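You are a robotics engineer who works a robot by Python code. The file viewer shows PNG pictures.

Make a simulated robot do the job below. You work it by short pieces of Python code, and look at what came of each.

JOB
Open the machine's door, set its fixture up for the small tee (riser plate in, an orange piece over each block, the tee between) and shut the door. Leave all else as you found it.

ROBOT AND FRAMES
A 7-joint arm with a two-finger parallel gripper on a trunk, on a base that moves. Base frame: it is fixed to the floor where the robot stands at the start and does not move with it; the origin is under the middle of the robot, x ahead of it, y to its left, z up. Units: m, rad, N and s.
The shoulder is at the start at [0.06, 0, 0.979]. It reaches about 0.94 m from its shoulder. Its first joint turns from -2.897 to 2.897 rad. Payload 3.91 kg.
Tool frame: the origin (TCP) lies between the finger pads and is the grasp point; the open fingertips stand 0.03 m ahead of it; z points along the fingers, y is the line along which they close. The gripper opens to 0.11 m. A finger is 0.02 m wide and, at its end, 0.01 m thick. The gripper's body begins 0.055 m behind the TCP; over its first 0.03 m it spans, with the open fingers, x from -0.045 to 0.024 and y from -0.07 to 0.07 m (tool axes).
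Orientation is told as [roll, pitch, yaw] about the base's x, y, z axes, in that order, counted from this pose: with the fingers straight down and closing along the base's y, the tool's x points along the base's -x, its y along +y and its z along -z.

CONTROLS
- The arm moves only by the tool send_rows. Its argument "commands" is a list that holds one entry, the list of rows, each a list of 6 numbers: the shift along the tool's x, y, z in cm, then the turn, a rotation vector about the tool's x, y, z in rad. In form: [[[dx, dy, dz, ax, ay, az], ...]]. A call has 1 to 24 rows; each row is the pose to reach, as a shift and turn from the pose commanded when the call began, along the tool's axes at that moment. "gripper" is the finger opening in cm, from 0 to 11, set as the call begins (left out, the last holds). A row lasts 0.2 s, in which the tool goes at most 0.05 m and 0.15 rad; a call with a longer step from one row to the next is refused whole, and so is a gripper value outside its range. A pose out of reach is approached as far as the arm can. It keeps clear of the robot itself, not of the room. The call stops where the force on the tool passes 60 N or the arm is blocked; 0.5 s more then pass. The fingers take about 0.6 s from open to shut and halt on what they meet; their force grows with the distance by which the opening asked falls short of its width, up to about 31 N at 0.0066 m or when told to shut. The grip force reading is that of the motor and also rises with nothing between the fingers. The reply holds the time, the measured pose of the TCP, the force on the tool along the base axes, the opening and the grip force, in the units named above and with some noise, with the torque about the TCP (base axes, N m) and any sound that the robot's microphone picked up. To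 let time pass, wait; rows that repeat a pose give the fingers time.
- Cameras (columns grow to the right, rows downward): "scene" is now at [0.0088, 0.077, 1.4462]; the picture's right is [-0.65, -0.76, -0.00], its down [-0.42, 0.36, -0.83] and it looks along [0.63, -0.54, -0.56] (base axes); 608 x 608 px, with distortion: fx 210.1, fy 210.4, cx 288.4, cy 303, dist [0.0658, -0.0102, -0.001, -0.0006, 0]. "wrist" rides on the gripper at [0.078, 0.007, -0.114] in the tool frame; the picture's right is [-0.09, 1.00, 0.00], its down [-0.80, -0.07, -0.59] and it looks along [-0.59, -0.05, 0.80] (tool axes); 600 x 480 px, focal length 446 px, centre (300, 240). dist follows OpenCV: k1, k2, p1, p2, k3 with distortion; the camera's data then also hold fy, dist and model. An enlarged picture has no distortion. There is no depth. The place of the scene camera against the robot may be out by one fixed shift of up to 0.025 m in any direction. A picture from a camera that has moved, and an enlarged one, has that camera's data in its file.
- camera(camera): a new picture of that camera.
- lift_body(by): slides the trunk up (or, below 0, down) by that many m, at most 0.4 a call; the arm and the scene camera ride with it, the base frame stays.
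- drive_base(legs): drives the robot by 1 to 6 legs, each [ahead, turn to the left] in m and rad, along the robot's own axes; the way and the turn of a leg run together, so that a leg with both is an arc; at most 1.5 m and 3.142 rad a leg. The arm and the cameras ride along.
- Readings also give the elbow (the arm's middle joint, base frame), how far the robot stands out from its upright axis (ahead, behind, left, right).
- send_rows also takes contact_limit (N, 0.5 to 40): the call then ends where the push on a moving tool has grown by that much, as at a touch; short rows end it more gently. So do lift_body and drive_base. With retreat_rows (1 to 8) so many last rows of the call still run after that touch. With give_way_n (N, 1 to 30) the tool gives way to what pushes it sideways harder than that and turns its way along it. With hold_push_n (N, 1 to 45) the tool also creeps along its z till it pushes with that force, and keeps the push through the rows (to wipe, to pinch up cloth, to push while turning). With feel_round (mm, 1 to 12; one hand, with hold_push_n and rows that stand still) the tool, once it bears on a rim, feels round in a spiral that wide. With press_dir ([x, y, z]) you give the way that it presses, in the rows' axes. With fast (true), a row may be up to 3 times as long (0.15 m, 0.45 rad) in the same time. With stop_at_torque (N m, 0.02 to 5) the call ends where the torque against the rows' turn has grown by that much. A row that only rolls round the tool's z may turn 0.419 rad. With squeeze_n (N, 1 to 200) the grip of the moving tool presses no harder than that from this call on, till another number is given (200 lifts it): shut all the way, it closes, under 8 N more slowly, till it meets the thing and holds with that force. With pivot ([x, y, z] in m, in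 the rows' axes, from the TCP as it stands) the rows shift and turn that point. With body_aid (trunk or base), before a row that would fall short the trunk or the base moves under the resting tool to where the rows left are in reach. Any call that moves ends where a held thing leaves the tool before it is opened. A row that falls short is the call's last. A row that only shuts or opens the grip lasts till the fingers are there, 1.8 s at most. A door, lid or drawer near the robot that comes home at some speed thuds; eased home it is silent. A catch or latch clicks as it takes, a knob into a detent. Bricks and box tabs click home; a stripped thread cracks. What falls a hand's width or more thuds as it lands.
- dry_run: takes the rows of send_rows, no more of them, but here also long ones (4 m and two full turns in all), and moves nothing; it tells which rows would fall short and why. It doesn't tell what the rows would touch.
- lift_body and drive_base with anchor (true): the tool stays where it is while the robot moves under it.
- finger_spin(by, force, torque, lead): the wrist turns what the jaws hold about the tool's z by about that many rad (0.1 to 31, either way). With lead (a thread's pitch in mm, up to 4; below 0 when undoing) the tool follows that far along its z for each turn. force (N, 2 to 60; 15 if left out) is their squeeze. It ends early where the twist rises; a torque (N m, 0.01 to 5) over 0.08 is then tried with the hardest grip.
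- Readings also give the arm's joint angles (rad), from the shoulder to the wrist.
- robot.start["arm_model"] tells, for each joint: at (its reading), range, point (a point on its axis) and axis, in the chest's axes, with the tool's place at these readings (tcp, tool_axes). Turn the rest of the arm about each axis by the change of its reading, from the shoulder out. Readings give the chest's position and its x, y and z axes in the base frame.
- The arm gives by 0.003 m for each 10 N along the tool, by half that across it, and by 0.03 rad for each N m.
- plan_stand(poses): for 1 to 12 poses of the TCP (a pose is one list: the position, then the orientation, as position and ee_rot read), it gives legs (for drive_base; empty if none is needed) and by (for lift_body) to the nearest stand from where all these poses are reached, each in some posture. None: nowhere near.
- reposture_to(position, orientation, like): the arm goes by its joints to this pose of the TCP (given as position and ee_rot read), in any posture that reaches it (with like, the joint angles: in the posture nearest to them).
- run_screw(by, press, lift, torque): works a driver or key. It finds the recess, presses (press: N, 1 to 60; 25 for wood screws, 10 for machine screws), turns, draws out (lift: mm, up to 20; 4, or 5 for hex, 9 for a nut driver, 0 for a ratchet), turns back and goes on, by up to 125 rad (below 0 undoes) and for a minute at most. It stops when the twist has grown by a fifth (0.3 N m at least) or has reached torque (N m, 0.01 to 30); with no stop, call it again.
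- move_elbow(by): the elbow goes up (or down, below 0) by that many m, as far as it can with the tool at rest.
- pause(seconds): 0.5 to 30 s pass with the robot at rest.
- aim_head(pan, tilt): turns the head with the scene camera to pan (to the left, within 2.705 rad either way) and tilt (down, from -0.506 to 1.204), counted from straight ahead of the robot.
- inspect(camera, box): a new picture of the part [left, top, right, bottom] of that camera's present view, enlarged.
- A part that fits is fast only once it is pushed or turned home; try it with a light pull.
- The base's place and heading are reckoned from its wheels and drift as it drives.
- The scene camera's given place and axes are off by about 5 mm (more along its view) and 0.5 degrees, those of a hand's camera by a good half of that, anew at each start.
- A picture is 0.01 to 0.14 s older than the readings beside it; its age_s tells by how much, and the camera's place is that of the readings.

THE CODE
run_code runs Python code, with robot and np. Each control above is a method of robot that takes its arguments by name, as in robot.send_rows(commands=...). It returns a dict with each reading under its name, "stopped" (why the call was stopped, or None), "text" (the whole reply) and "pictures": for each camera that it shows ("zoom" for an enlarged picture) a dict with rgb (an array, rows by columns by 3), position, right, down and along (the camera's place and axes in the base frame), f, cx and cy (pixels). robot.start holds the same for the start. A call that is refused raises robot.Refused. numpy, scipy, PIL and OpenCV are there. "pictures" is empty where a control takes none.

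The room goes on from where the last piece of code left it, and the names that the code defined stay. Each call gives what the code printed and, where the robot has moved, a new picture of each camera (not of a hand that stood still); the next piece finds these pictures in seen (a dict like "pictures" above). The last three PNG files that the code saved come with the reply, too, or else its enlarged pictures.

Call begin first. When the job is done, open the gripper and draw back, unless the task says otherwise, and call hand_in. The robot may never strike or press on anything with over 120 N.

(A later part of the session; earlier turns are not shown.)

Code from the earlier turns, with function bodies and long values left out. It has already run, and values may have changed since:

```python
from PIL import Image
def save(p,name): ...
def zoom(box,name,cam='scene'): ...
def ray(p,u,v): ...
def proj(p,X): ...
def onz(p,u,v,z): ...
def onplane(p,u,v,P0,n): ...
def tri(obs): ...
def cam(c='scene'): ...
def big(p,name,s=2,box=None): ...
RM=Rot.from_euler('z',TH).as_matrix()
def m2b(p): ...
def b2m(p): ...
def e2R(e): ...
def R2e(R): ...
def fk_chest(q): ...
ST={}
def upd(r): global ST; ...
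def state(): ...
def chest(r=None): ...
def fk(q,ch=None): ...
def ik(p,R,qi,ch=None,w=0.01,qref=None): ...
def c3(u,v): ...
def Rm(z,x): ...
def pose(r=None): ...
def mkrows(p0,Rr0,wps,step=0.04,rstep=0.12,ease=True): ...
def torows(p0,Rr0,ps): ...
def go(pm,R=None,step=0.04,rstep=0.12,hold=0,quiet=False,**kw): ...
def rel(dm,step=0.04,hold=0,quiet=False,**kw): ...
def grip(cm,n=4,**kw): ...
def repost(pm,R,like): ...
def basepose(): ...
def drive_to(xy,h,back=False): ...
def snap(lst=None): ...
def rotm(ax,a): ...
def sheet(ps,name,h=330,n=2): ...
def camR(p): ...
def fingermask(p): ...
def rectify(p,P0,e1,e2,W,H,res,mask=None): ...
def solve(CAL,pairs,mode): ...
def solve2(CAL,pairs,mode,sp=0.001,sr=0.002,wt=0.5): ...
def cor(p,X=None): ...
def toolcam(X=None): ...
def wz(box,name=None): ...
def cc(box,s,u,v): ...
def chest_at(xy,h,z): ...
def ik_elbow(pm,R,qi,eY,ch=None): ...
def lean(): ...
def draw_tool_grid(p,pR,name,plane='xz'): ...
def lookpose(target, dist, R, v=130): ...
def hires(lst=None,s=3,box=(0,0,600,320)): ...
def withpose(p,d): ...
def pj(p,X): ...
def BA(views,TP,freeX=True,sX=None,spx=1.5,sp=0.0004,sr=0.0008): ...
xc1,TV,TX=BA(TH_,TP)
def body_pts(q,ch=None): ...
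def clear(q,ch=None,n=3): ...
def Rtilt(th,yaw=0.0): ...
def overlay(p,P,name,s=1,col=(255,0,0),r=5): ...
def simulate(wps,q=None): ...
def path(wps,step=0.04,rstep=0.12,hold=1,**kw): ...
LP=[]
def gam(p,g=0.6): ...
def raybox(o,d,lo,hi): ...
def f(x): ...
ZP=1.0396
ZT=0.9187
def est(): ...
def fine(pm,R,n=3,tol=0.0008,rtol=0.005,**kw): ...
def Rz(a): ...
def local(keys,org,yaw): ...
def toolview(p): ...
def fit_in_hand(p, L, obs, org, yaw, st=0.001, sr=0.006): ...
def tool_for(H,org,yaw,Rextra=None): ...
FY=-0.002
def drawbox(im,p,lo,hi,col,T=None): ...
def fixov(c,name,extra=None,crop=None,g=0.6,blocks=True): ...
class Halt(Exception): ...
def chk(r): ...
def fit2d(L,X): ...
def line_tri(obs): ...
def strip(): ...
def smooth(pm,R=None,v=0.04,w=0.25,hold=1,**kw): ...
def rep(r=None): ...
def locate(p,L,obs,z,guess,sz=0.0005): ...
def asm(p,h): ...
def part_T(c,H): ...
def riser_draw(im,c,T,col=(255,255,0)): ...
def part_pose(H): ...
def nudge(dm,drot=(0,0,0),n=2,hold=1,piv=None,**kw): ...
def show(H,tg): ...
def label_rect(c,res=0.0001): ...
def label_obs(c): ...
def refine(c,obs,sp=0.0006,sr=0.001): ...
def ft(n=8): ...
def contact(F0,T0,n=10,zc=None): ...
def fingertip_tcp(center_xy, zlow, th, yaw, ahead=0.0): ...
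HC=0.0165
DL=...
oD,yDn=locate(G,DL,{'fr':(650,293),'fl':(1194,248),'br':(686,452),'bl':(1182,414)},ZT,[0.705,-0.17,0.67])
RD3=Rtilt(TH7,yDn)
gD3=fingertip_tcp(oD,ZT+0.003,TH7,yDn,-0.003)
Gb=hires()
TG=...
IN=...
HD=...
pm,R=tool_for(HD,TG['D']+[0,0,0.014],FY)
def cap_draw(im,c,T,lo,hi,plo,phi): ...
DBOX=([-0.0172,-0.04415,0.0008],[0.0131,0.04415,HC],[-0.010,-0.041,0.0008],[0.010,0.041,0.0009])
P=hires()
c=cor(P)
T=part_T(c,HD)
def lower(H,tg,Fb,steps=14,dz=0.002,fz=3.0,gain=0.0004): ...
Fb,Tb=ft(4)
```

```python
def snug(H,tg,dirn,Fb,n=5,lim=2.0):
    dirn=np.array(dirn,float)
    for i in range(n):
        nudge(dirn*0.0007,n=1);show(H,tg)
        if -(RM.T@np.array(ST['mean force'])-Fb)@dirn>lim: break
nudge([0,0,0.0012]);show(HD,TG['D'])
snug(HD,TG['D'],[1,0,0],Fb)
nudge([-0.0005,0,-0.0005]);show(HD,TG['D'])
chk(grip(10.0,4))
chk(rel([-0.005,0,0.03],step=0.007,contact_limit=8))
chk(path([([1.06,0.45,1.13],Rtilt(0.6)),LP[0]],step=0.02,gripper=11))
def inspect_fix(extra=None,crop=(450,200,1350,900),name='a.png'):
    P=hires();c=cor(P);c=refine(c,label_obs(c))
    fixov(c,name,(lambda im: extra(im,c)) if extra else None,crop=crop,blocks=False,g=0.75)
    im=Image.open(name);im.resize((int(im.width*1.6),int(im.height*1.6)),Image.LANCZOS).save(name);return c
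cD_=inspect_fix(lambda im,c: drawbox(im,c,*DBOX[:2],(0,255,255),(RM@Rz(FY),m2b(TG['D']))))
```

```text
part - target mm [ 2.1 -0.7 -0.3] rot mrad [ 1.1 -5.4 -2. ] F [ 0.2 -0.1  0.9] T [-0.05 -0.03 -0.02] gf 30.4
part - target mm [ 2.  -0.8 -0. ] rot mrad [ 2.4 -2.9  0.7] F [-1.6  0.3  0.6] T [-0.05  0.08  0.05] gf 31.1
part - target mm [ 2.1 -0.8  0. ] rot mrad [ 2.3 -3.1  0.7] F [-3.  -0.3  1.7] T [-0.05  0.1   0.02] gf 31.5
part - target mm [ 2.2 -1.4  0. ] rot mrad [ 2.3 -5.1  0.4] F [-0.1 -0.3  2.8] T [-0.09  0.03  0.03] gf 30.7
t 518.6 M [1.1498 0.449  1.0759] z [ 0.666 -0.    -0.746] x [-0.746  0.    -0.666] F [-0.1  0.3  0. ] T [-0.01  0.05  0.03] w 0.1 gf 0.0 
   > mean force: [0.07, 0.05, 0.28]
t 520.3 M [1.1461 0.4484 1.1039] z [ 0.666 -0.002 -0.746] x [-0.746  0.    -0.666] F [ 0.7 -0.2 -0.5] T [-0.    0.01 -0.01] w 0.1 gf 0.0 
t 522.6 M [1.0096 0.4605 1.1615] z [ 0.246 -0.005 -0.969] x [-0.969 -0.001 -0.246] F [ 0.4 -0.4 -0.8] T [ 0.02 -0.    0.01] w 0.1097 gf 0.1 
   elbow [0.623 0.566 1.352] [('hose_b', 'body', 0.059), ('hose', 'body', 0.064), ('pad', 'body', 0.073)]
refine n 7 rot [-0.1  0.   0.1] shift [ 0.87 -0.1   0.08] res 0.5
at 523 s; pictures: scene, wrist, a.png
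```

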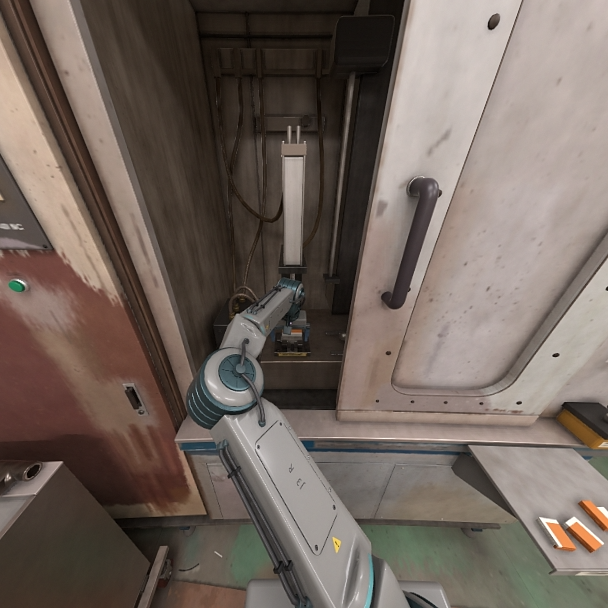

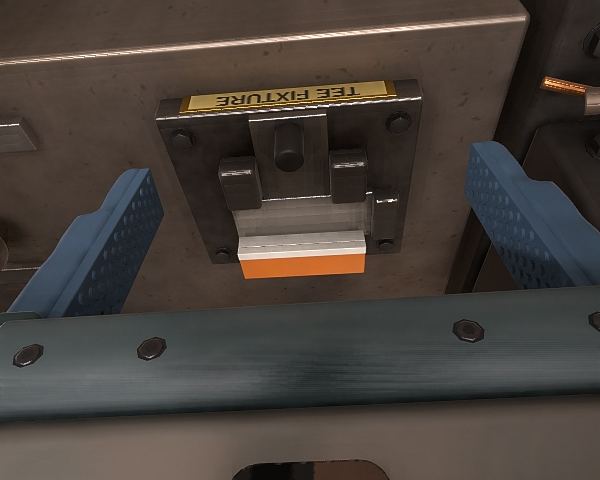

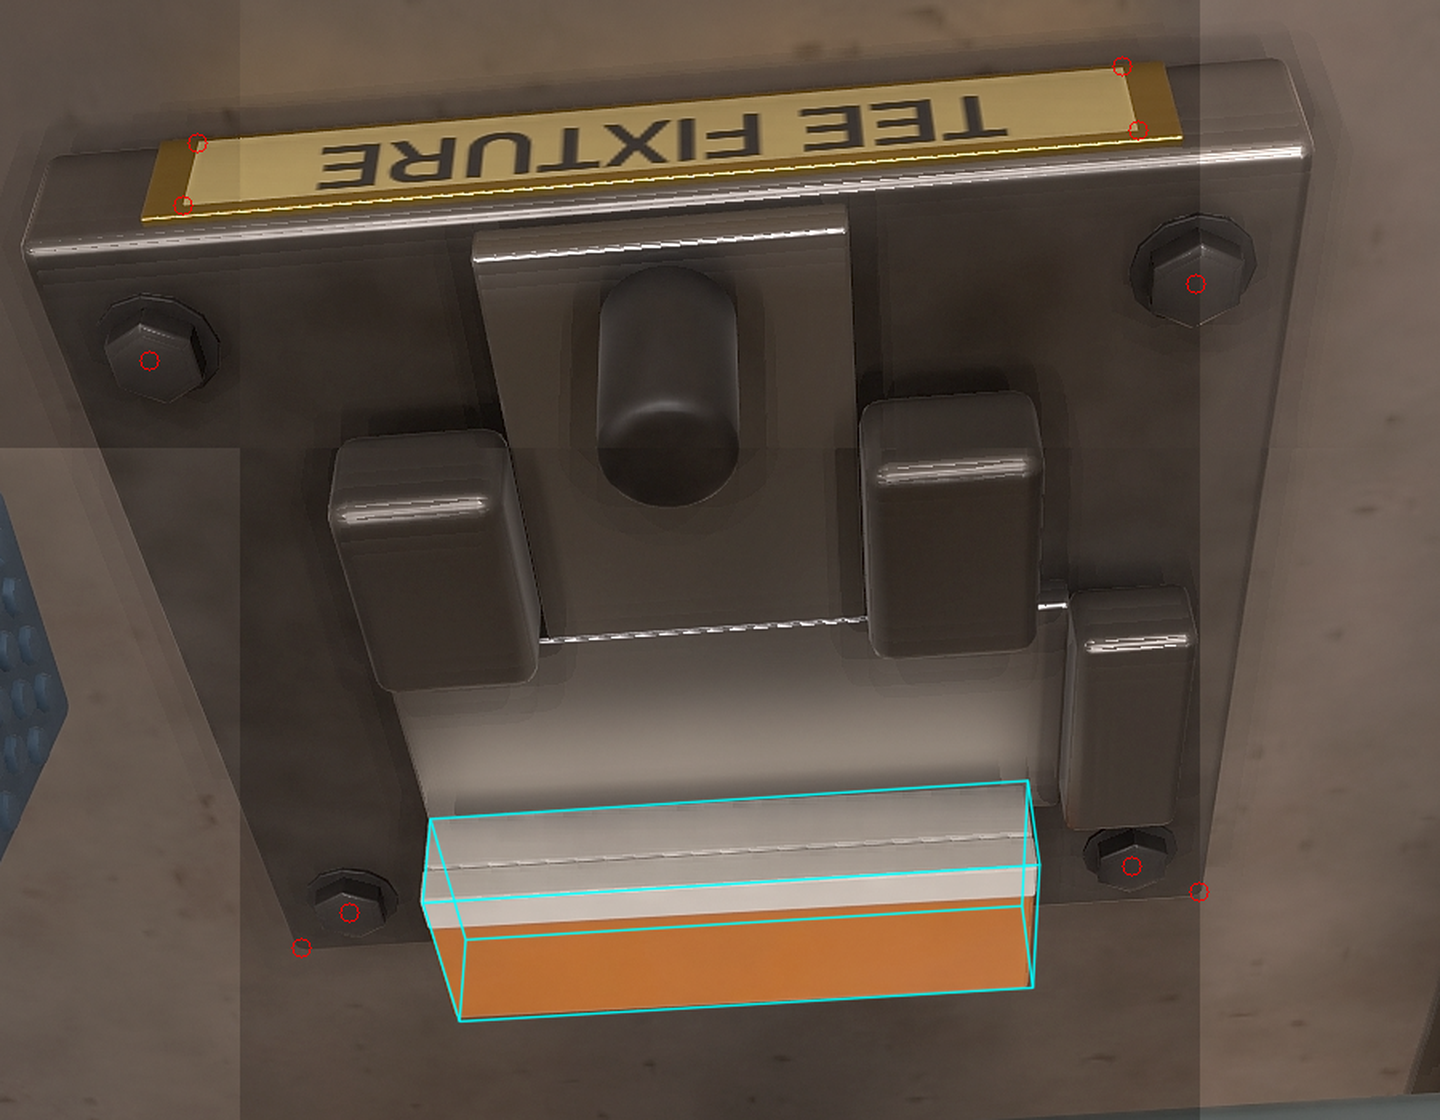

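```python
CL={'C_fl':np.array([-0.024,0.01165,HC]),'C_fr':np.array([-0.024,-0.00865,HC]),'C_bl':np.array([0.024,0.01165,HC]),'C_br':np.array([0.024,-0.00865,HC]),'C_wf':np.array([-0.0127,-0.0255,HC]),'C_wb':np.array([0.0127,-0.0255,HC])}
oC,yC=fit2d(CL,{k:TX[k] for k in CL})
thC=0.95;RC=Rtilt(thC,yC);gC=fingertip_tcp(oC+Rz(yC)@[0,-0.0069,0],ZT+0.003,thC,yC,-0.001)
OUT=[([0.88,0.46,1.17],Rtilt(0.35)),([0.70,0.46,1.18],Rtilt(0.3)),([0.66,0.20,1.18],Rtilt(0.3,-0.1)),([0.60,-0.08,1.13],Rtilt(0.4,0.0))]
q=simulate(OUT);q=simulate([(gC+[0,0,0.06],RC),(gC,RC)],q)
chk(path(OUT[:2]));chk(path(OUT[2:]))
chk(path([(gC+[0,0,0.06],RC)],gripper=5.0))
chk(path([(gC+[0,0,0.025],RC)],step=0.015));fine(gC+[0,0,0.025],RC,n=2)
G=hires();overlay(cor(G),TX,'a.png');im=Image.open('a.png');im.resize((1200,640),Image.LANCZOS).save('a.png')
```

```text
fit [ 0.6242 -0.2618  0.9185  0.0139] 0.31368316981994493
sim end q [ 1.75  0.28  0.55  2.03  0.34  0.77 -1.46] worst (('hose_b', 'body', 0.083), array([0.977, 0.461, 1.161]))
sim end q [ 1.91  1.17  0.68  1.43  0.49  0.75 -1.99] worst (('tray', 'body', 0.041), array([ 0.605, -0.269,  0.947]))
t 525.6 M [0.703  0.4586 1.1785] z [ 0.297  0.01  -0.955] x [-0.955  0.    -0.297] F [-0.1 -0.3  0.4] T [ 0.02 -0.02  0.  ] w 0.1097 gf 0.0 
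   elbow [0.324 0.608 1.402] [('door', 'body', 0.131), ('handle', 'body', 0.181), ('jamb', 'body', 0.263)]
t 529.1 M [ 0.5971 -0.0777  1.134 ] z [ 0.385 -0.006 -0.923] x [-0.923  0.002 -0.385] F [-1.1 -0.1  1. ] T [-0.03  0.01  0.01] w 0.1097 gf 0.0 
   elbow [0.397 0.188 1.513] [('door', 'body', 0.204), ('tray', 'body', 0.252), ('handle', 'elbow', 0.291)]
t 531.0 M [ 0.6063 -0.2696  1.0051] z [ 0.811  0.012 -0.585] x [-0.585 -0.009 -0.811] F [-0.1 -0.8  0.5] T [ 0.03 -0.01 -0.02] w 0.0501 gf 0.1 
   elbow [ 0.304 -0.009  1.317] [('tray', 'body', 0.096), ('oil', 'body', 0.183), ('valve', 'body', 0.224)]
t 532.0 M [ 0.6039 -0.27    0.9744] z [ 0.817  0.011 -0.576] x [-0.576 -0.009 -0.817] F [-0.6 -0.1  0. ] T [ 0.01  0.01 -0.01] w 0.0501 gf 0.0 
   elbow [ 0.297 -0.02   1.294] [('tray', 'body', 0.064), ('oil', 'body', 0.185), ('ledge', 'body', 0.219)]
fine: err mm [ 0.1 -0.1 -0. ] rot mrad [0.6 3.9 6.8] iters 2
at 535 s; pictures: scene, wrist, a.png
```

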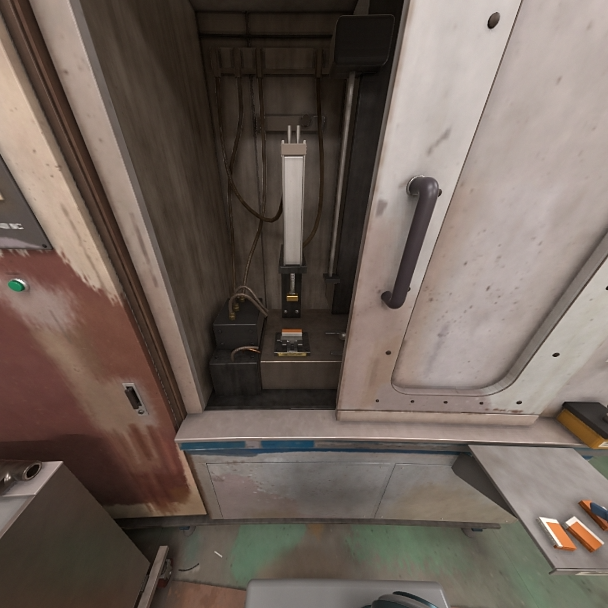

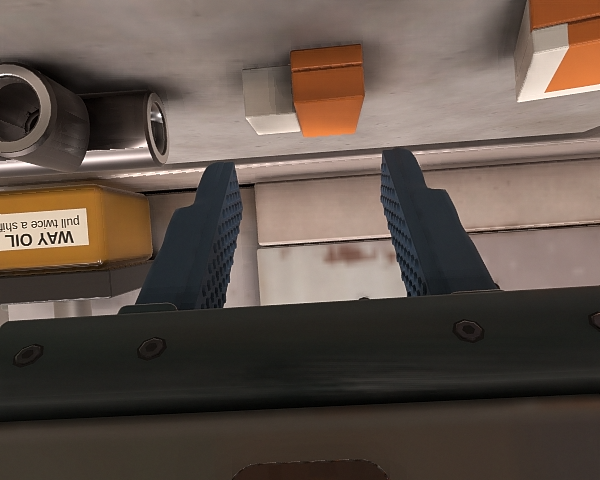

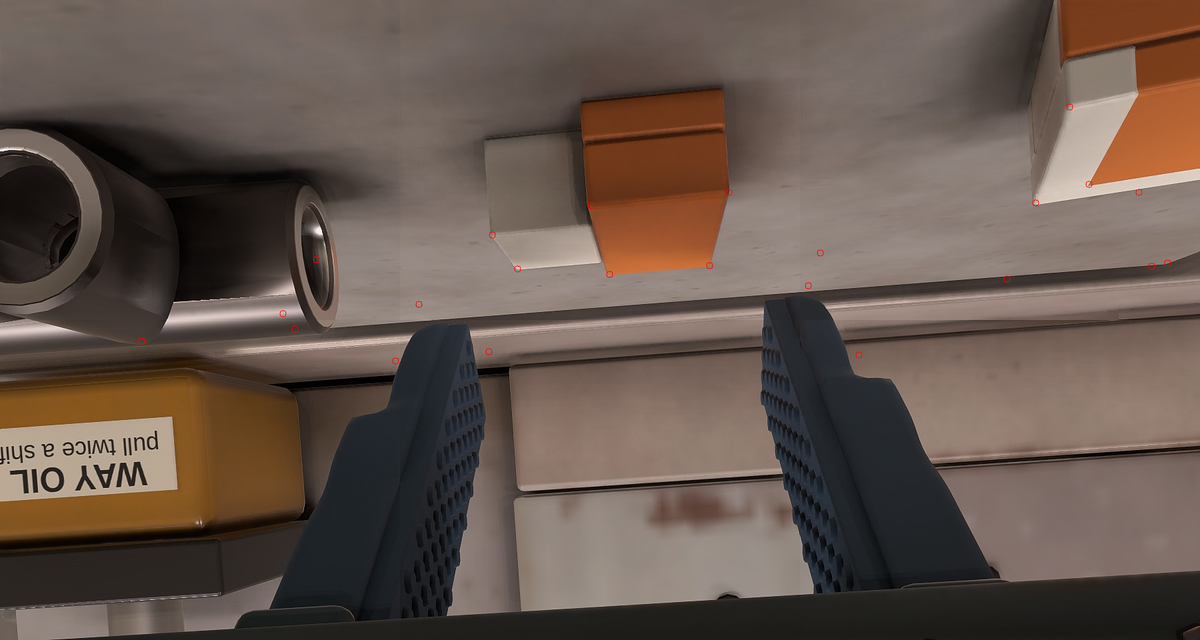

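```python
GC0=G
chk(go(gC,RC,step=0.006,contact_limit=6,hold=1))
chk(grip(0,6));Gb=hires();rep()
Image.fromarray(Gb['rgb'][250:750,550:1300]).resize((1500,1000),Image.LANCZOS).save('a.png')
```

```text
t 537.0 M [ 0.6048 -0.2706  0.9484] z [ 0.812  0.013 -0.583] x [-0.583 -0.009 -0.812] F [-0.1 -0.3  0. ] T [ 0.01 -0.01  0.02] w 0.0501 gf 0.1 
t 538.5 M [ 0.6048 -0.2701  0.9481] z [ 0.812  0.011 -0.584] x [-0.584 -0.008 -0.812] F [1.1 0.9 1.4] T [-0.02  0.    0.01] w 0.0367 gf 30.5 
   > mean force: [-0.13, -0.25, 0.38]
t 539.0 M [ 0.6048 -0.2701  0.9481] z [ 0.812  0.011 -0.584] x [-0.584 -0.008 -0.812] F [ 1.1 -0.7  0.8] T [ 0.02  0.05 -0.01] w 0.0367 gf 30.9 
   > mean force: [-0.14, 0.39, 0.58]
at 539 s; pictures: scene, wrist, a.png
```

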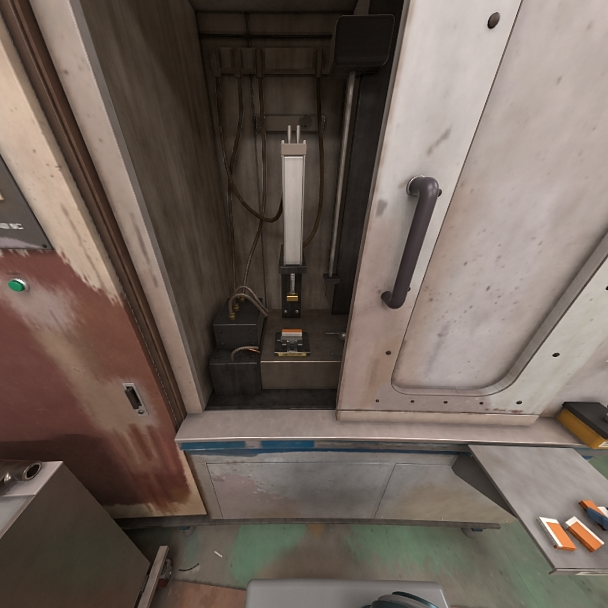

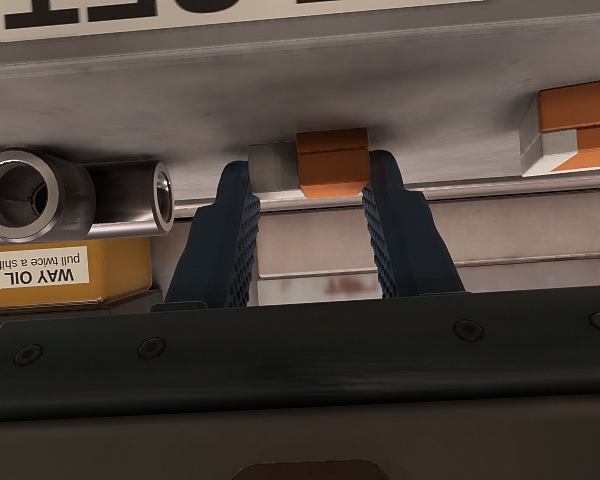

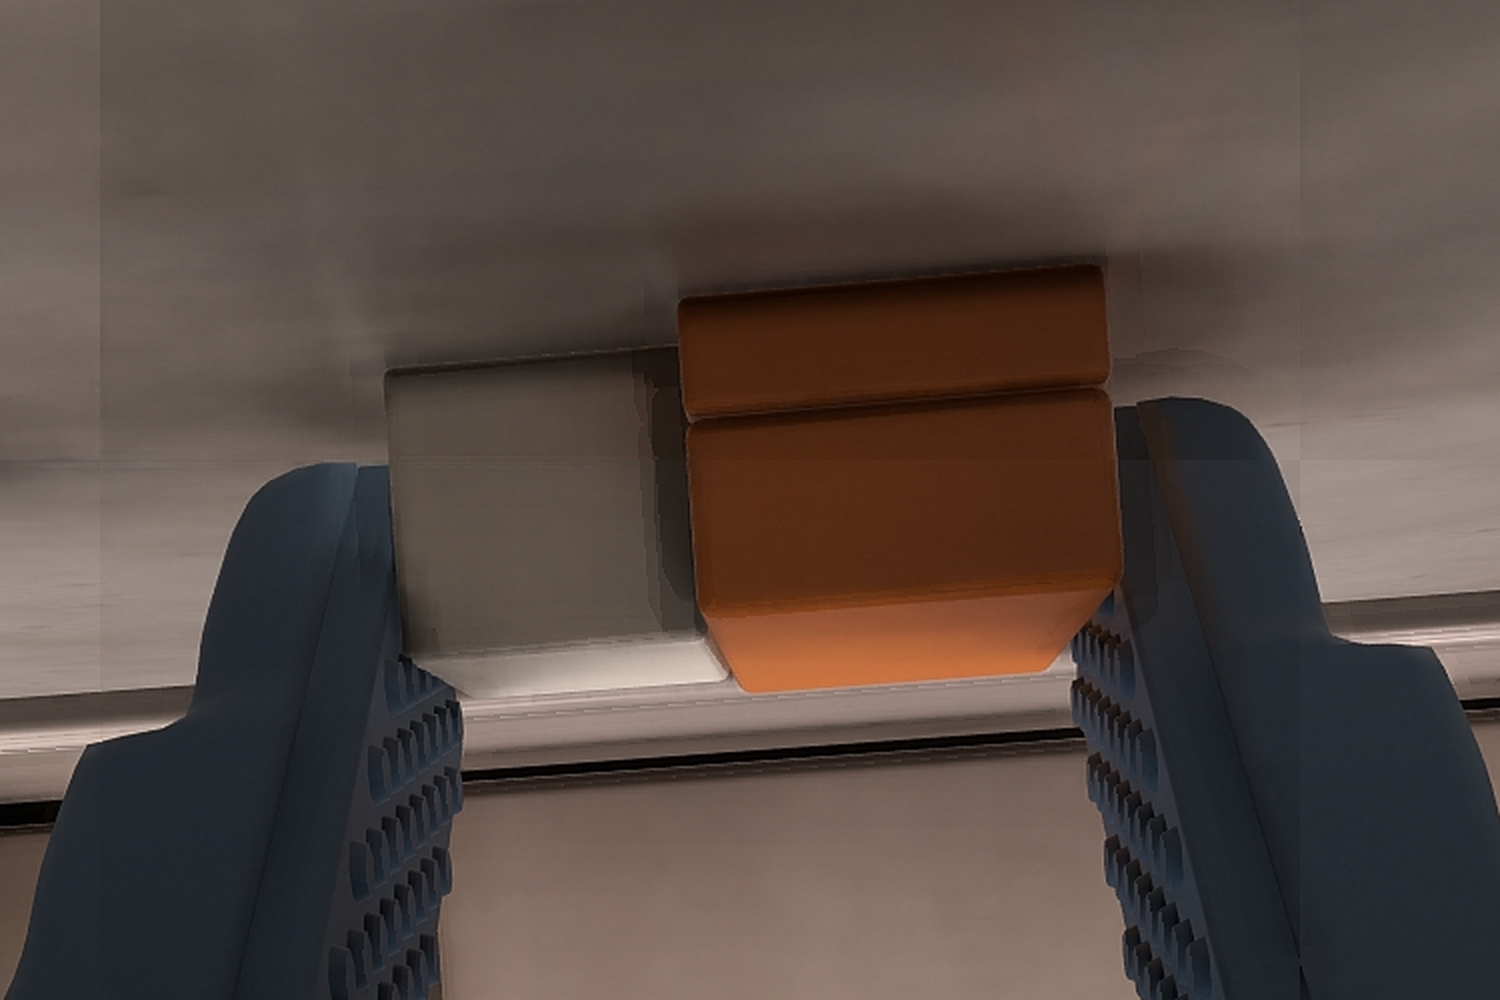

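```python
for k in('C_fl','C_fr','C_wf'): CL[k+'0']=np.r_[CL[k][:2],0.0006]
cr=lambda u,v:(550+u/2,250+v/2)
HCp=fit_in_hand(Gb,CL,{'C_fl':cr(1121,585),'C_fr':cr(699,616),'C_bl':cr(1046,670),'C_br':cr(744,693),'C_wf':cr(403,662),'C_wb':cr(468,697),'C_fl0':cr(1103,263),'C_fr0':cr(678,298),'C_wf0':cr(384,371)},np.r_[oC[:2],ZT],yC,st=0.0004,sr=0.004)
pm,R=tool_for(HCp,TG['C']+[0,0,0.010],FY);print(pm)
IN=[([0.60,-0.10,1.10],Rtilt(0.45,0.0)),([0.66,0.20,1.16],Rtilt(0.3,0.0)),([0.70,0.46,1.16],Rtilt(0.3)),([0.90,0.47,1.13],Rtilt(0.7))]
q=simulate([(gC+[0,0,0.05],RC)]+IN+[(pm+[-0.12,-0.01,0.02],R)]);q=simulate([(pm+[-0.03,0,0.008],R),(pm+[0,0,0.003],R),(pm,R)],q);print(clear(q,n=5))
smooth(gC+[0,0,0.05],RC,v=0.05)
chk(path(IN[:2],step=0.025,rstep=0.08));chk(path(IN[2:],step=0.025,rstep=0.08))
smooth(pm+[-0.12,-0.005,0.02],R,v=0.08,w=0.4)
```

```text
in hand: d rot mrad, mm [ 1.4  1.3  4.8 -0.  -0.3 -0.2] res px [-1.   1.1  2.4  1.2  0.4  0.6 -0.5  0.3 -0.1  1.   1.   1.1 -2.9 -1.1
  1.8 -1.6 -0.9 -1.5]
[1.1149 0.4999 1.0848]
sim end q [ 1.82 -1.18  1.68  1.98  2.08  0.65 -1.1 ] worst (('lbox', 'body', 0.063), array([0.995, 0.49 , 1.105]))
sim end q [ 2.11 -1.27  1.79  1.53  1.92  0.58 -0.85] worst (('lbox', 'body', 0.009), array([1.115, 0.5  , 1.085]))
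[('lbox', 'body', 0.009), ('hose', 'body', 0.014), ('hose_b', 'body', 0.017), ('lbox2', 'body', 0.019), ('fix', 'body', 0.057)]
t 540.9 M [ 0.6045 -0.2696  0.9996] z [ 0.817  0.013 -0.577] x [-0.577 -0.008 -0.817] F [-0.1 -1.  -0.2] T [ 0.03  0.   -0.03] w 0.0367 gf 31.4 
t 545.7 M [0.6595 0.2001 1.1576] z [ 0.295  0.    -0.956] x [-0.956 -0.004 -0.295] F [-0.5  0.   0. ] T [ 0.   -0.01 -0.01] w 0.0367 gf 30.8 
   elbow [0.421 0.455 1.514] [('handle', 'wrist', 0.115), ('door', 'body', 0.133), ('ledge', 'body', 0.301)]
t 550.2 M [0.9013 0.4699 1.1283] z [ 0.639 -0.005 -0.769] x [-0.769  0.005 -0.639] F [-0.7 -0.  -0.4] T [-0.    0.01 -0.03] w 0.0367 gf 30.9 
   elbow [0.471 0.614 1.398] [('door', 'body', 0.102), ('lbox', 'body', 0.143), ('hose_b', 'body', 0.174)]
t 552.5 M [0.9965 0.4948 1.106 ] z [ 0.815 -0.005 -0.58 ] x [-0.58   0.001 -0.815] F [ 0.2  0.6 -0.1] T [0.01 0.01 0.02] w 0.0367 gf 31.2
at 552 s; pictures: scene, wrist
```

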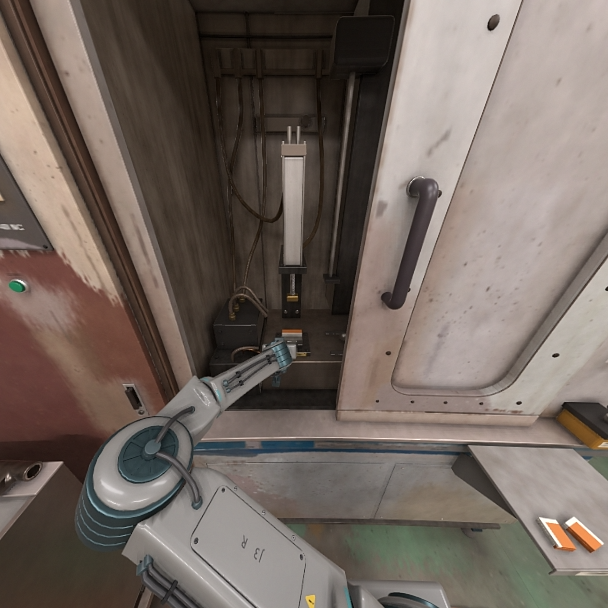

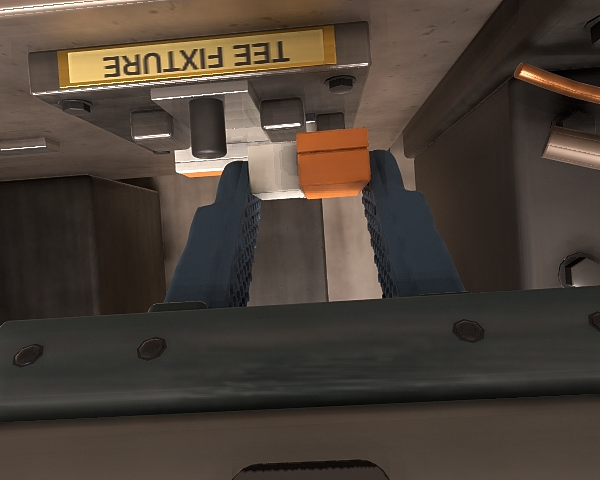

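```python
chk(go(pm+[-0.04,-0.001,0.008],R,step=0.005,contact_limit=6,hold=1))
chk(go(pm+[-0.002,0,0.005],R,step=0.004,contact_limit=5,hold=1))
chk(go(pm,R,step=0.002,contact_limit=5,hold=1));fine(pm,R,n=2,contact_limit=5)
CBOX=([-0.024,-0.00865,0.0006],[0.024,0.01165,HC],[-0.021,-0.0087,0.0006],[0.021,0.0087,0.0007])
P=hires();c=cor(P);T=part_T(c,HCp);show(HCp,TG['C'])
fixov(c,'a.png',lambda im: cap_draw(im,c,T,*CBOX),crop=(200,0,1400,750))
im=Image.open('a.png');im.resize((1680,1050),Image.LANCZOS).save('a.png')
```

```text
t 556.1 M [1.0734 0.4989 1.0937] z [ 0.815 -0.001 -0.58 ] x [-0.58   0.002 -0.815] F [-0.8  0.4 -0.4] T [ 0.01 -0.04  0.  ] w 0.0367 gf 30.9 
t 558.7 M [1.1131 0.5004 1.0904] z [ 0.812 -0.001 -0.584] x [-0.584  0.005 -0.812] F [-0.4 -0.3  0.3] T [ 0.02  0.02 -0.02] w 0.0367 gf 31.1 
t 559.7 M [1.1156 0.4993 1.0843] z [ 0.812 -0.001 -0.584] x [-0.584  0.005 -0.812] F [-0.7 -0.2 -0.2] T [ 0.    0.   -0.01] w 0.0367 gf 30.5 
fine: err mm [ 0.1 -0.1  0.5] rot mrad [-3.5 -1.9 -1.6] iters 2
part - target mm [-0.3  0.2  9.5] rot mrad [ 3.5  1.9 -0.4] F [ 0.3 -0.1 -0.2] T [ 0.    0.   -0.05] gf 31.2
at 564 s; pictures: scene, wrist, a.png
```

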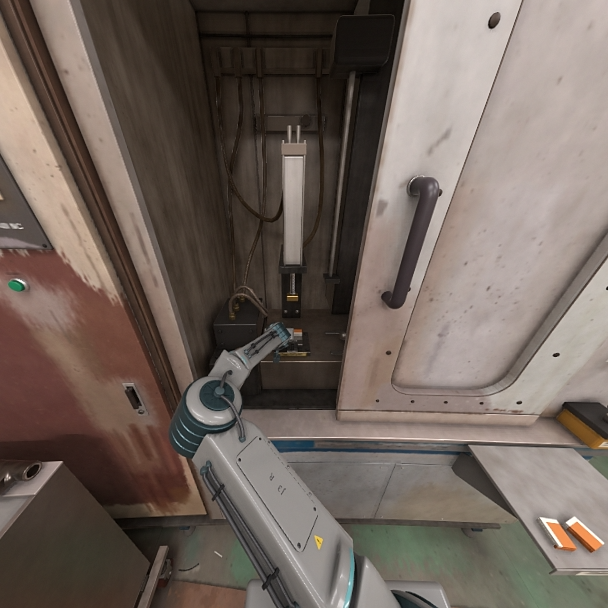

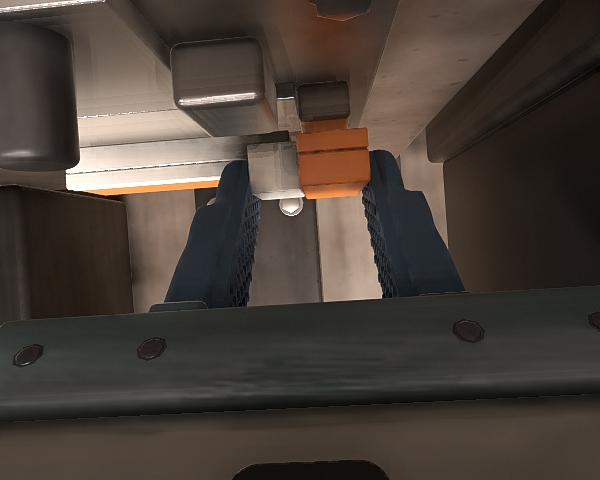

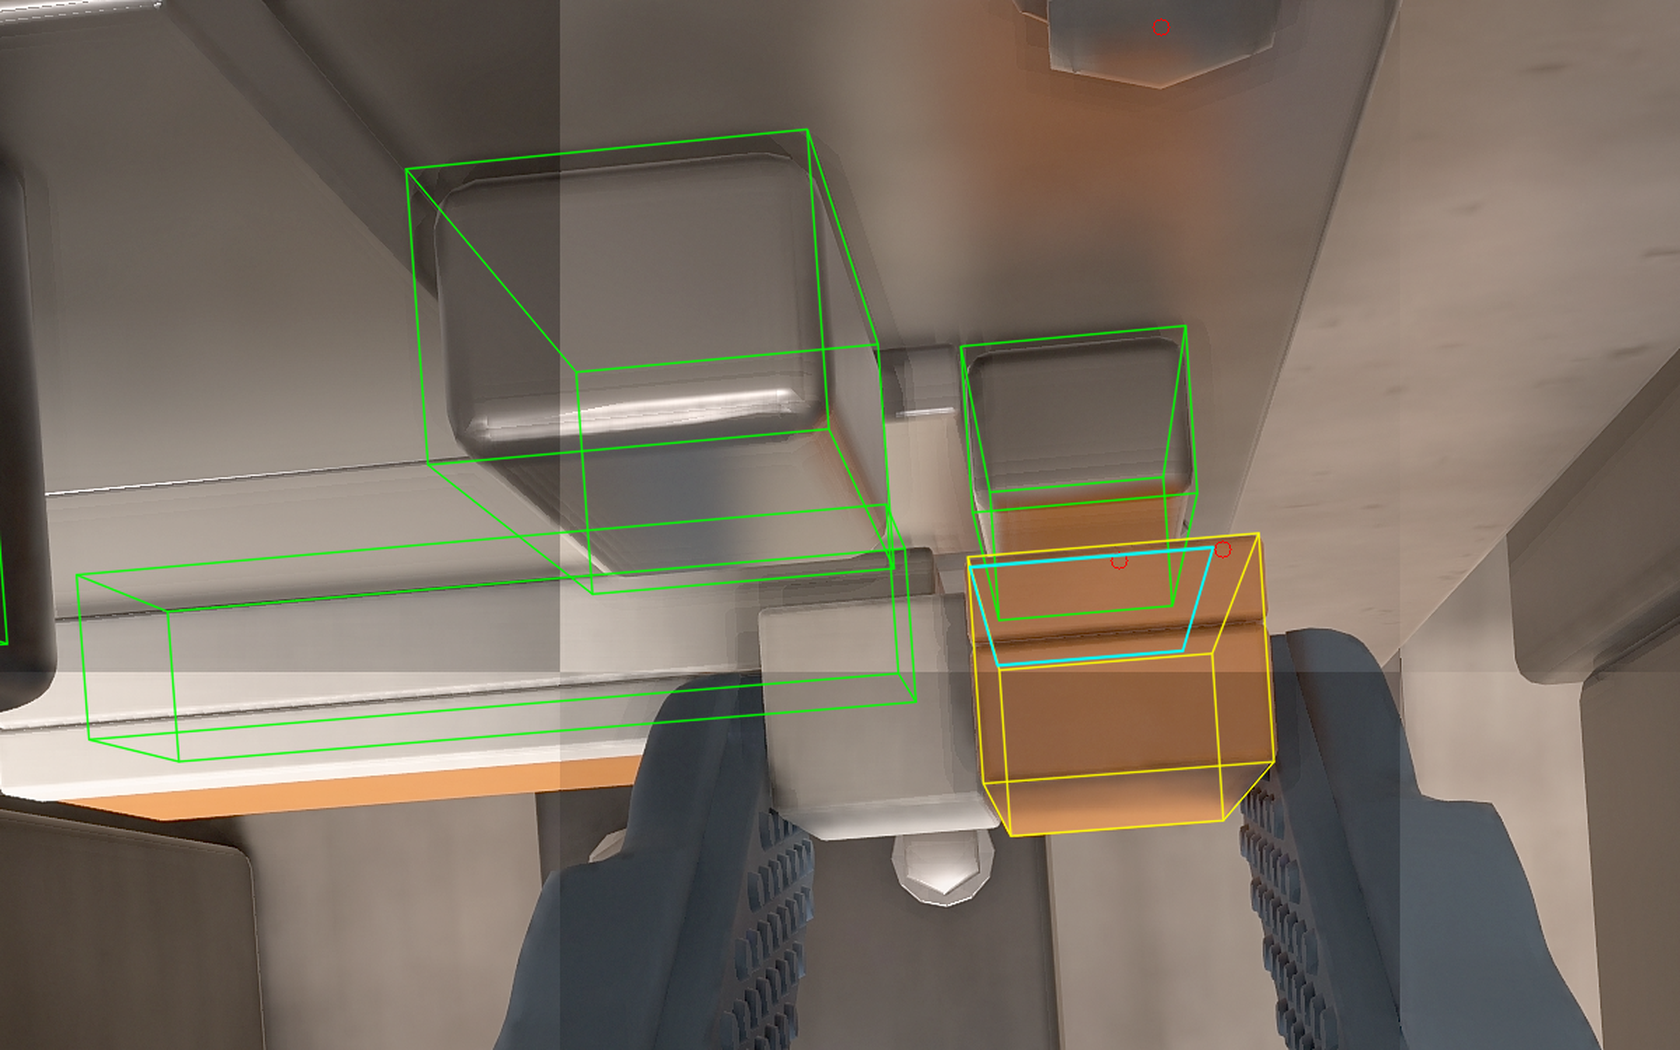

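```python
Fb,Tb=ft(4);print(Fb,Tb)
nudge([0.0006,0,0]);show(HCp,TG['C'])
d=lower(HCp,TG['C'],Fb,dz=0.0018)
```

```text
[-0.1931 -0.1445 -0.2175] [ 0.0119 -0.0038 -0.0025]
part - target mm [-0.3  0.1  9.5] rot mrad [ 2.9  1.9 -1.2] F [ 0.1 -0.4 -0.2] T [ 0.02 -0.03  0.01] gf 30.7
part - target mm [0.1 0.9 9.4] rot mrad [ 2.6  1.5 -1.7] F [ 0.1 -0.1 -0.3] T [ 0.02 -0.02  0.  ] gf 31.3
part - target mm [-0.6 -0.1  6.2] rot mrad [ 1.6  1.3 -2.2] F [-0.2 -0.3 -0.2] T [-0.02  0.07  0.03] gf 31.4
part - target mm [-0.4  0.   4.7] rot mrad [ 2.2  1.8 -1.4] F [-0.1  0.  -0.3] T [-0.04 -0.    0.  ] gf 31.0
part - target mm [0.2 0.5 3. ] rot mrad [ 2.4  0.8 -1.1] F [ 1.1  0.1 -0.6] T [0.02 0.01 0.02] gf 31.1
part - target mm [0.6 0.1 0.4] rot mrad [ 3.7  3.1 -1. ] F [-0.   1.7 -0.1] T [0.06 0.01 0.01] gf 30.9
part - target mm [ 1.   1.1 -0.3] rot mrad [ 2.6  2.  -2.5] F [ 0.   0.3 -0.3] T [ 0.01 -0.01  0.01] gf 31.2
part - target mm [ 1.3 -0.1 -1. ] rot mrad [ 2.5  0.2 -2.4] F [ 0.2 -0.7  2.5] T [-0.   -0.02 -0.01] gf 31.1
part - target mm [ 0.3  0.  -1.1] rot mrad [ 3.5 -2.5 -1.6] F [1.  0.1 8.3] T [ 0.06  0.   -0.01] gf 31.0
at 579 s; pictures: scene, wrist
```

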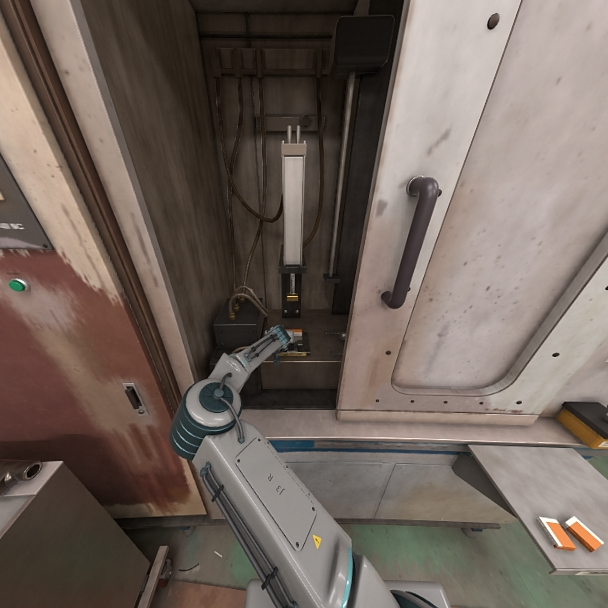

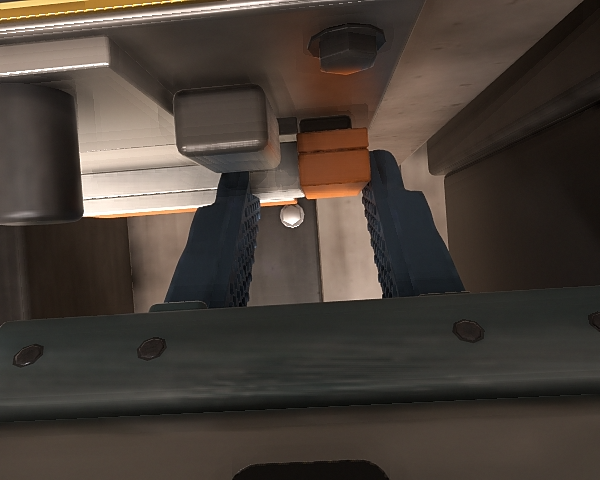

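```python
nudge([0,0,0.0022]);show(HCp,TG['C'])
snug(HCp,TG['C'],[0,1,0],Fb,n=4,lim=1.5)
nudge([0,-0.0004,-0.0004]);show(HCp,TG['C'])
chk(grip(4.7,4))
chk(rel([-0.006,0,0.012],step=0.004,contact_limit=8))
chk(rel([-0.04,0,0.02],step=0.005,contact_limit=8))
chk(path([([1.02,0.48,1.13],Rtilt(0.8)),LP[0]],step=0.02))
chk(grip(11,3))
def allcaps(im,c,keys):
    for k,B in keys: drawbox(im,c,*B[:2],(0,255,255),(RM@Rz(FY),m2b(TG[k]+[0,0,-0.0007])))
cC_=inspect_fix(lambda im,c: allcaps(im,c,[('D',DBOX),('C',CBOX)]))
```

```text
part - target mm [ 0.6  1.1 -1. ] rot mrad [ 2.6 -1.4 -0.2] F [ 2.8 -0.2  2.5] T [ 0.01 -0.09  0.02] gf 30.9
part - target mm [ 0.1  0.9 -0.8] rot mrad [ 2.6  0.  -3. ] F [ 0.5 -0.8  2.9] T [ 0.03 -0.06 -0.03] gf 30.9
part - target mm [ 0.1  1.  -0.8] rot mrad [ 2.6  0.  -3. ] F [ 0.1 -1.4  3.1] T [-0.02 -0.05 -0.03] gf 31.2
part - target mm [ 0.1  1.  -0.8] rot mrad [ 2.4  0.1 -2.2] F [ 0.6 -1.5  2.4] T [-0.04 -0.04 -0.02] gf 30.9
part - target mm [ 0.1  1.1 -0.8] rot mrad [ 1.2  0.1 -3.5] F [ 0.2 -3.1  2.3] T [-0.02 -0.05 -0.02] gf 31.6
part - target mm [ 0.1  1.1 -0.8] rot mrad [ 1.1  0.1 -3.5] F [ 0.5 -3.3  2.4] T [-0.08 -0.04 -0.04] gf 31.0
t 587.4 M [1.1155 0.5012 1.075 ] z [ 0.812 -0.006 -0.583] x [-0.583  0.003 -0.812] F [-0.5 -1.1  0.6] T [ 0.01 -0.01 -0.01] w 0.0467 gf 0.0 
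   > mean force: [-0.11, -0.47, -0.2]
t 588.6 M [1.11  0.503 1.085] z [ 0.811 -0.    -0.585] x [-0.585 -0.    -0.811] F [ 0.3  0.2 -0.6] T [-0.01  0.01  0.  ] w 0.0467 gf 0.0 
t 591.0 M [1.0691 0.5031 1.106 ] z [ 0.812 -0.    -0.584] x [-0.584  0.    -0.812] F [ 0.2 -0.2 -0.3] T [-0.    0.01  0.  ] w 0.0467 gf 0.1 
t 593.1 M [1.0092 0.4584 1.1576] z [ 0.249 -0.003 -0.968] x [-0.968  0.003 -0.249] F [ 0.2 -0.8  0.3] T [ 0.   -0.01 -0.01] w 0.0467 gf 0.3 
   elbow [0.623 0.564 1.35 ] [('hose_b', 'body', 0.059), ('hose', 'body', 0.063), ('pad', 'body', 0.073)]
t 594.2 M [1.0096 0.4588 1.1572] z [ 0.249 -0.003 -0.968] x [-0.968  0.003 -0.249] F [ 0.8 -0.6  0. ] T [-0.01 -0.01  0.01] w 0.1095 gf 0.0 
   > mean force: [0.16, -0.07, -0.26]
refine n 7 rot [ 0.1 -0.  -0.1] shift [ 0.52  1.01 -0.37] res 0.4
at 595 s; pictures: scene, wrist, a.png
```

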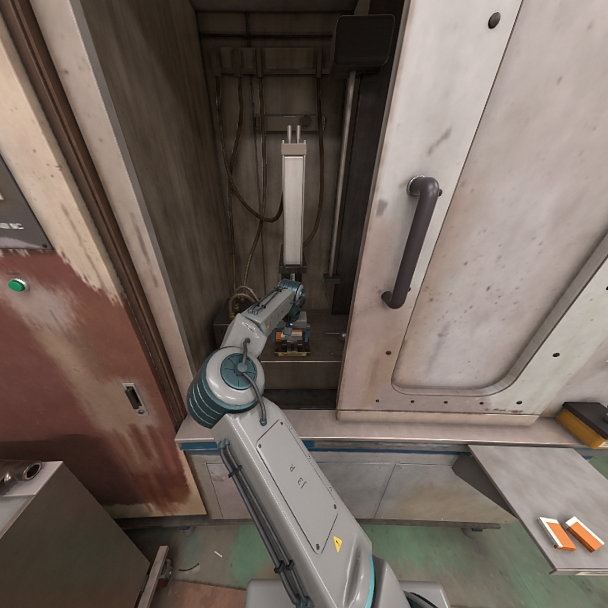

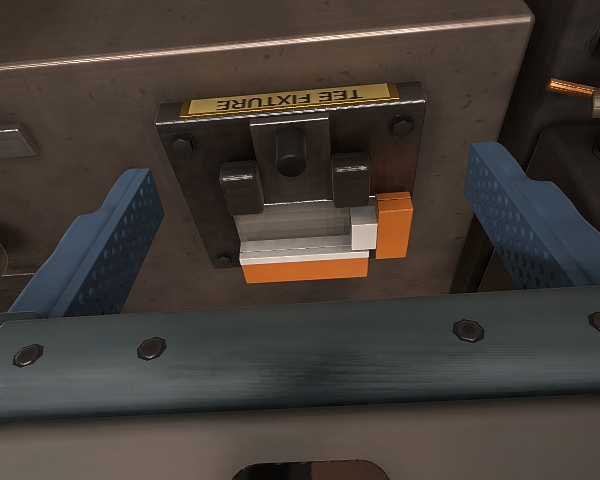

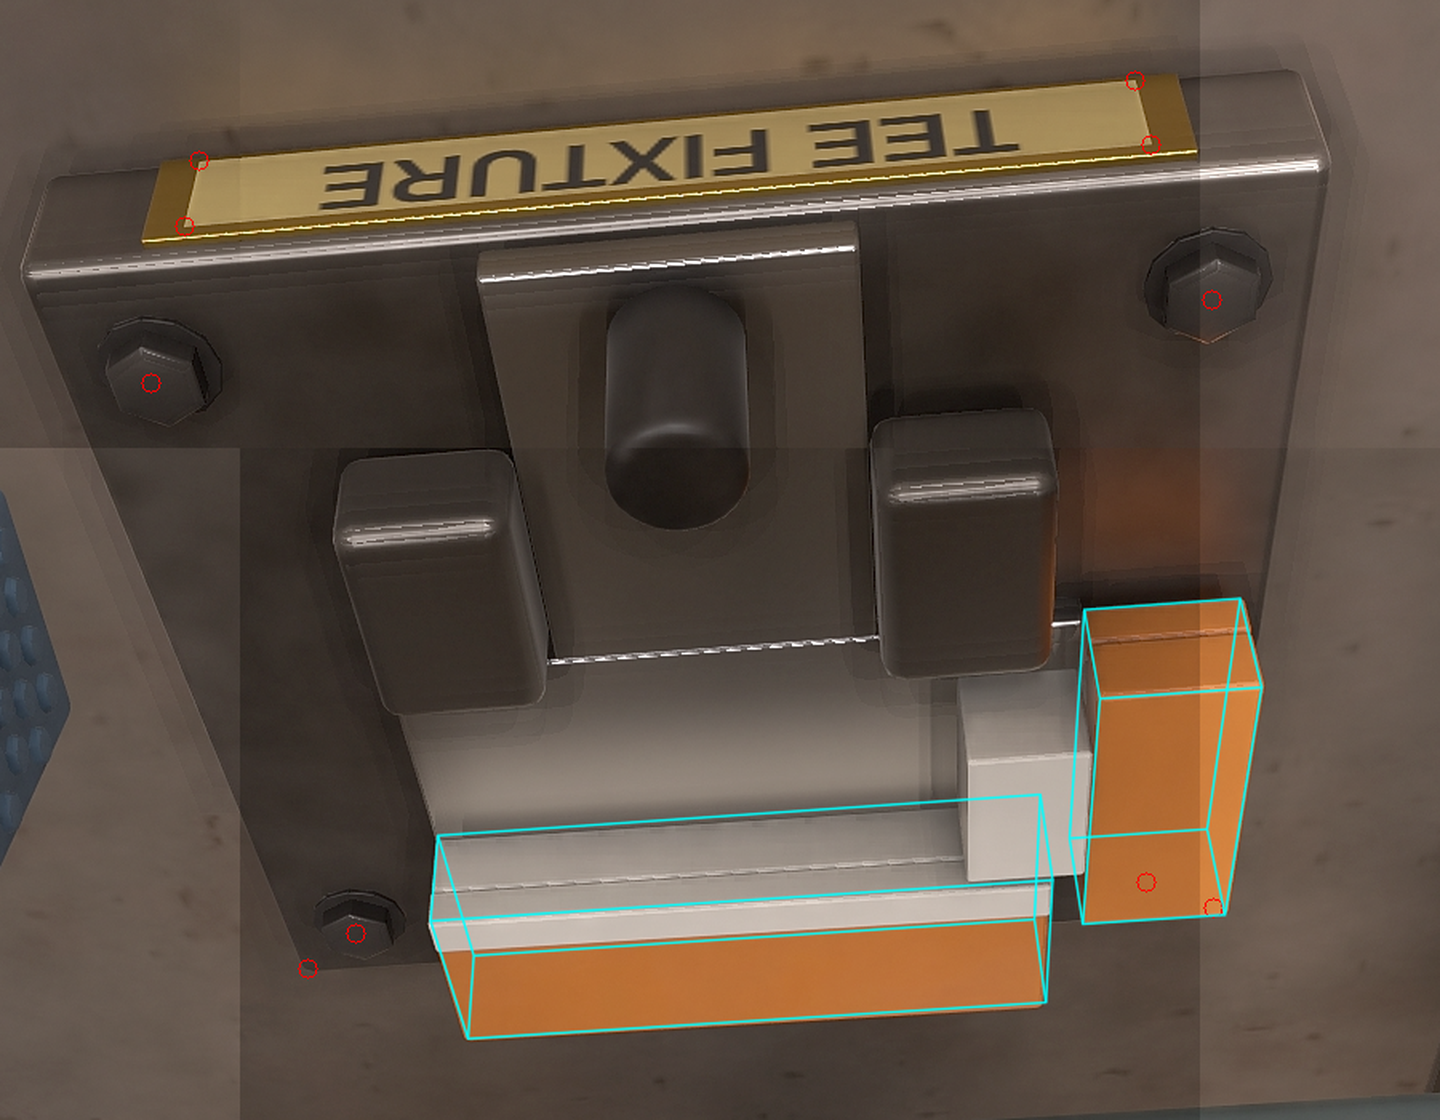

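```python
def Lcap(n,s):  # s=+1: white on the left (A), -1: white on the right (B)
    yl,yr=(0.01875,-0.01495) if s>0 else (0.01495,-0.01875)
    return {n+'_bl':np.array([0.0244,yl,HC]),n+'_br':np.array([0.0244,yr,HC]),n+'_fl':np.array([-0.0206,yl,HC]),n+'_fr':np.array([-0.0206,yr,HC]),n+'_in':np.array([0.0176,0.0119*s,HC])}
BLc=Lcap('B',-1);ALc=Lcap('A',1)
oB,yB=fit2d(BLc,{k:TX[k] for k in BLc});oA,yA=fit2d(ALc,{k:TX[k] for k in ALc})
thB=0.55;RB_=Rtilt(thB,yB);gB=fingertip_tcp(oB+Rz(yB)@[0,-0.0019,0],ZT+0.003,thB,yB,-0.0055)
OUT=[([0.88,0.46,1.17],Rtilt(0.35)),([0.70,0.46,1.18],Rtilt(0.3)),([0.66,0.20,1.18],Rtilt(0.3,-0.1)),([0.60,-0.08,1.12],Rtilt(0.4,0.1))]
q=simulate(OUT);q=simulate([(gB+[0,0,0.06],RB_),(gB,RB_)],q)
chk(path(OUT[:2]));chk(path(OUT[2:]))
chk(path([(gB+[0,0,0.06],RB_)],gripper=4.4))
chk(path([(gB+[0,0,0.025],RB_)],step=0.015));fine(gB+[0,0,0.025],RB_,n=2)
G=hires();overlay(cor(G),TX,'a.png');im=Image.open('a.png');im.resize((1200,640),Image.LANCZOS).save('a.png')
```

```text
fit [ 0.5897 -0.1888  0.9185  0.3269] 0.5322607965205783
fit [ 0.5895 -0.133   0.9188 -0.1027] 0.5748105403974302
sim end q [ 1.72  0.31  0.52  2.01  0.34  0.79 -1.57] worst (('hose_b', 'body', 0.082), array([0.978, 0.461, 1.158]))
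sim end q [ 1.76  0.91  0.49  1.62  0.22  0.79 -1.93] worst (('tray', 'body', 0.067), array([ 0.578, -0.195,  0.953]))
t 597.3 M [0.7025 0.4613 1.1806] z [ 0.299  0.009 -0.954] x [-0.954  0.003 -0.299] F [-0.4  0.2  0.2] T [-0.02  0.03 -0.01] w 0.1095 gf 0.0 
   elbow [0.322 0.6   1.406] [('door', 'body', 0.131), ('handle', 'body', 0.181), ('jamb', 'body', 0.263)]
t 601.0 M [ 0.5976 -0.0802  1.1222] z [ 0.382  0.029 -0.924] x [-0.919 -0.095 -0.383] F [ 0.1 -0.3 -0.2] T [-0.01 -0.01 -0.03] w 0.1095 gf 0.2 
   elbow [0.4   0.174 1.507] [('door', 'body', 0.194), ('tray', 'body', 0.241), ('valve', 'body', 0.285)]
t 602.4 M [ 0.5825 -0.1959  1.0144] z [ 0.495  0.173 -0.851] x [-0.806 -0.273 -0.524] F [-0.3  0.5  0.5] T [-0.01 -0.01 -0.03] w 0.0438 gf 0.1 
   elbow [0.365 0.029 1.396] [('tray', 'body', 0.126), ('oil', 'body', 0.204), ('door', 'body', 0.208)]
t 603.3 M [ 0.5765 -0.1938  0.976 ] z [ 0.493  0.174 -0.853] x [-0.808 -0.272 -0.523] F [ 0.8  0.3 -0.4] T [0.01 0.01 0.  ] w 0.0438 gf 0.1 
   elbow [0.358 0.011 1.375] [('tray', 'body', 0.088), ('ledge', 'body', 0.203), ('oil', 'body', 0.208)]
fine: err mm [-0.1  0.5 -0.4] rot mrad [ 2.4 -1.2 -1.6] iters 1
at 605 s; pictures: scene, wrist, a.png
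```

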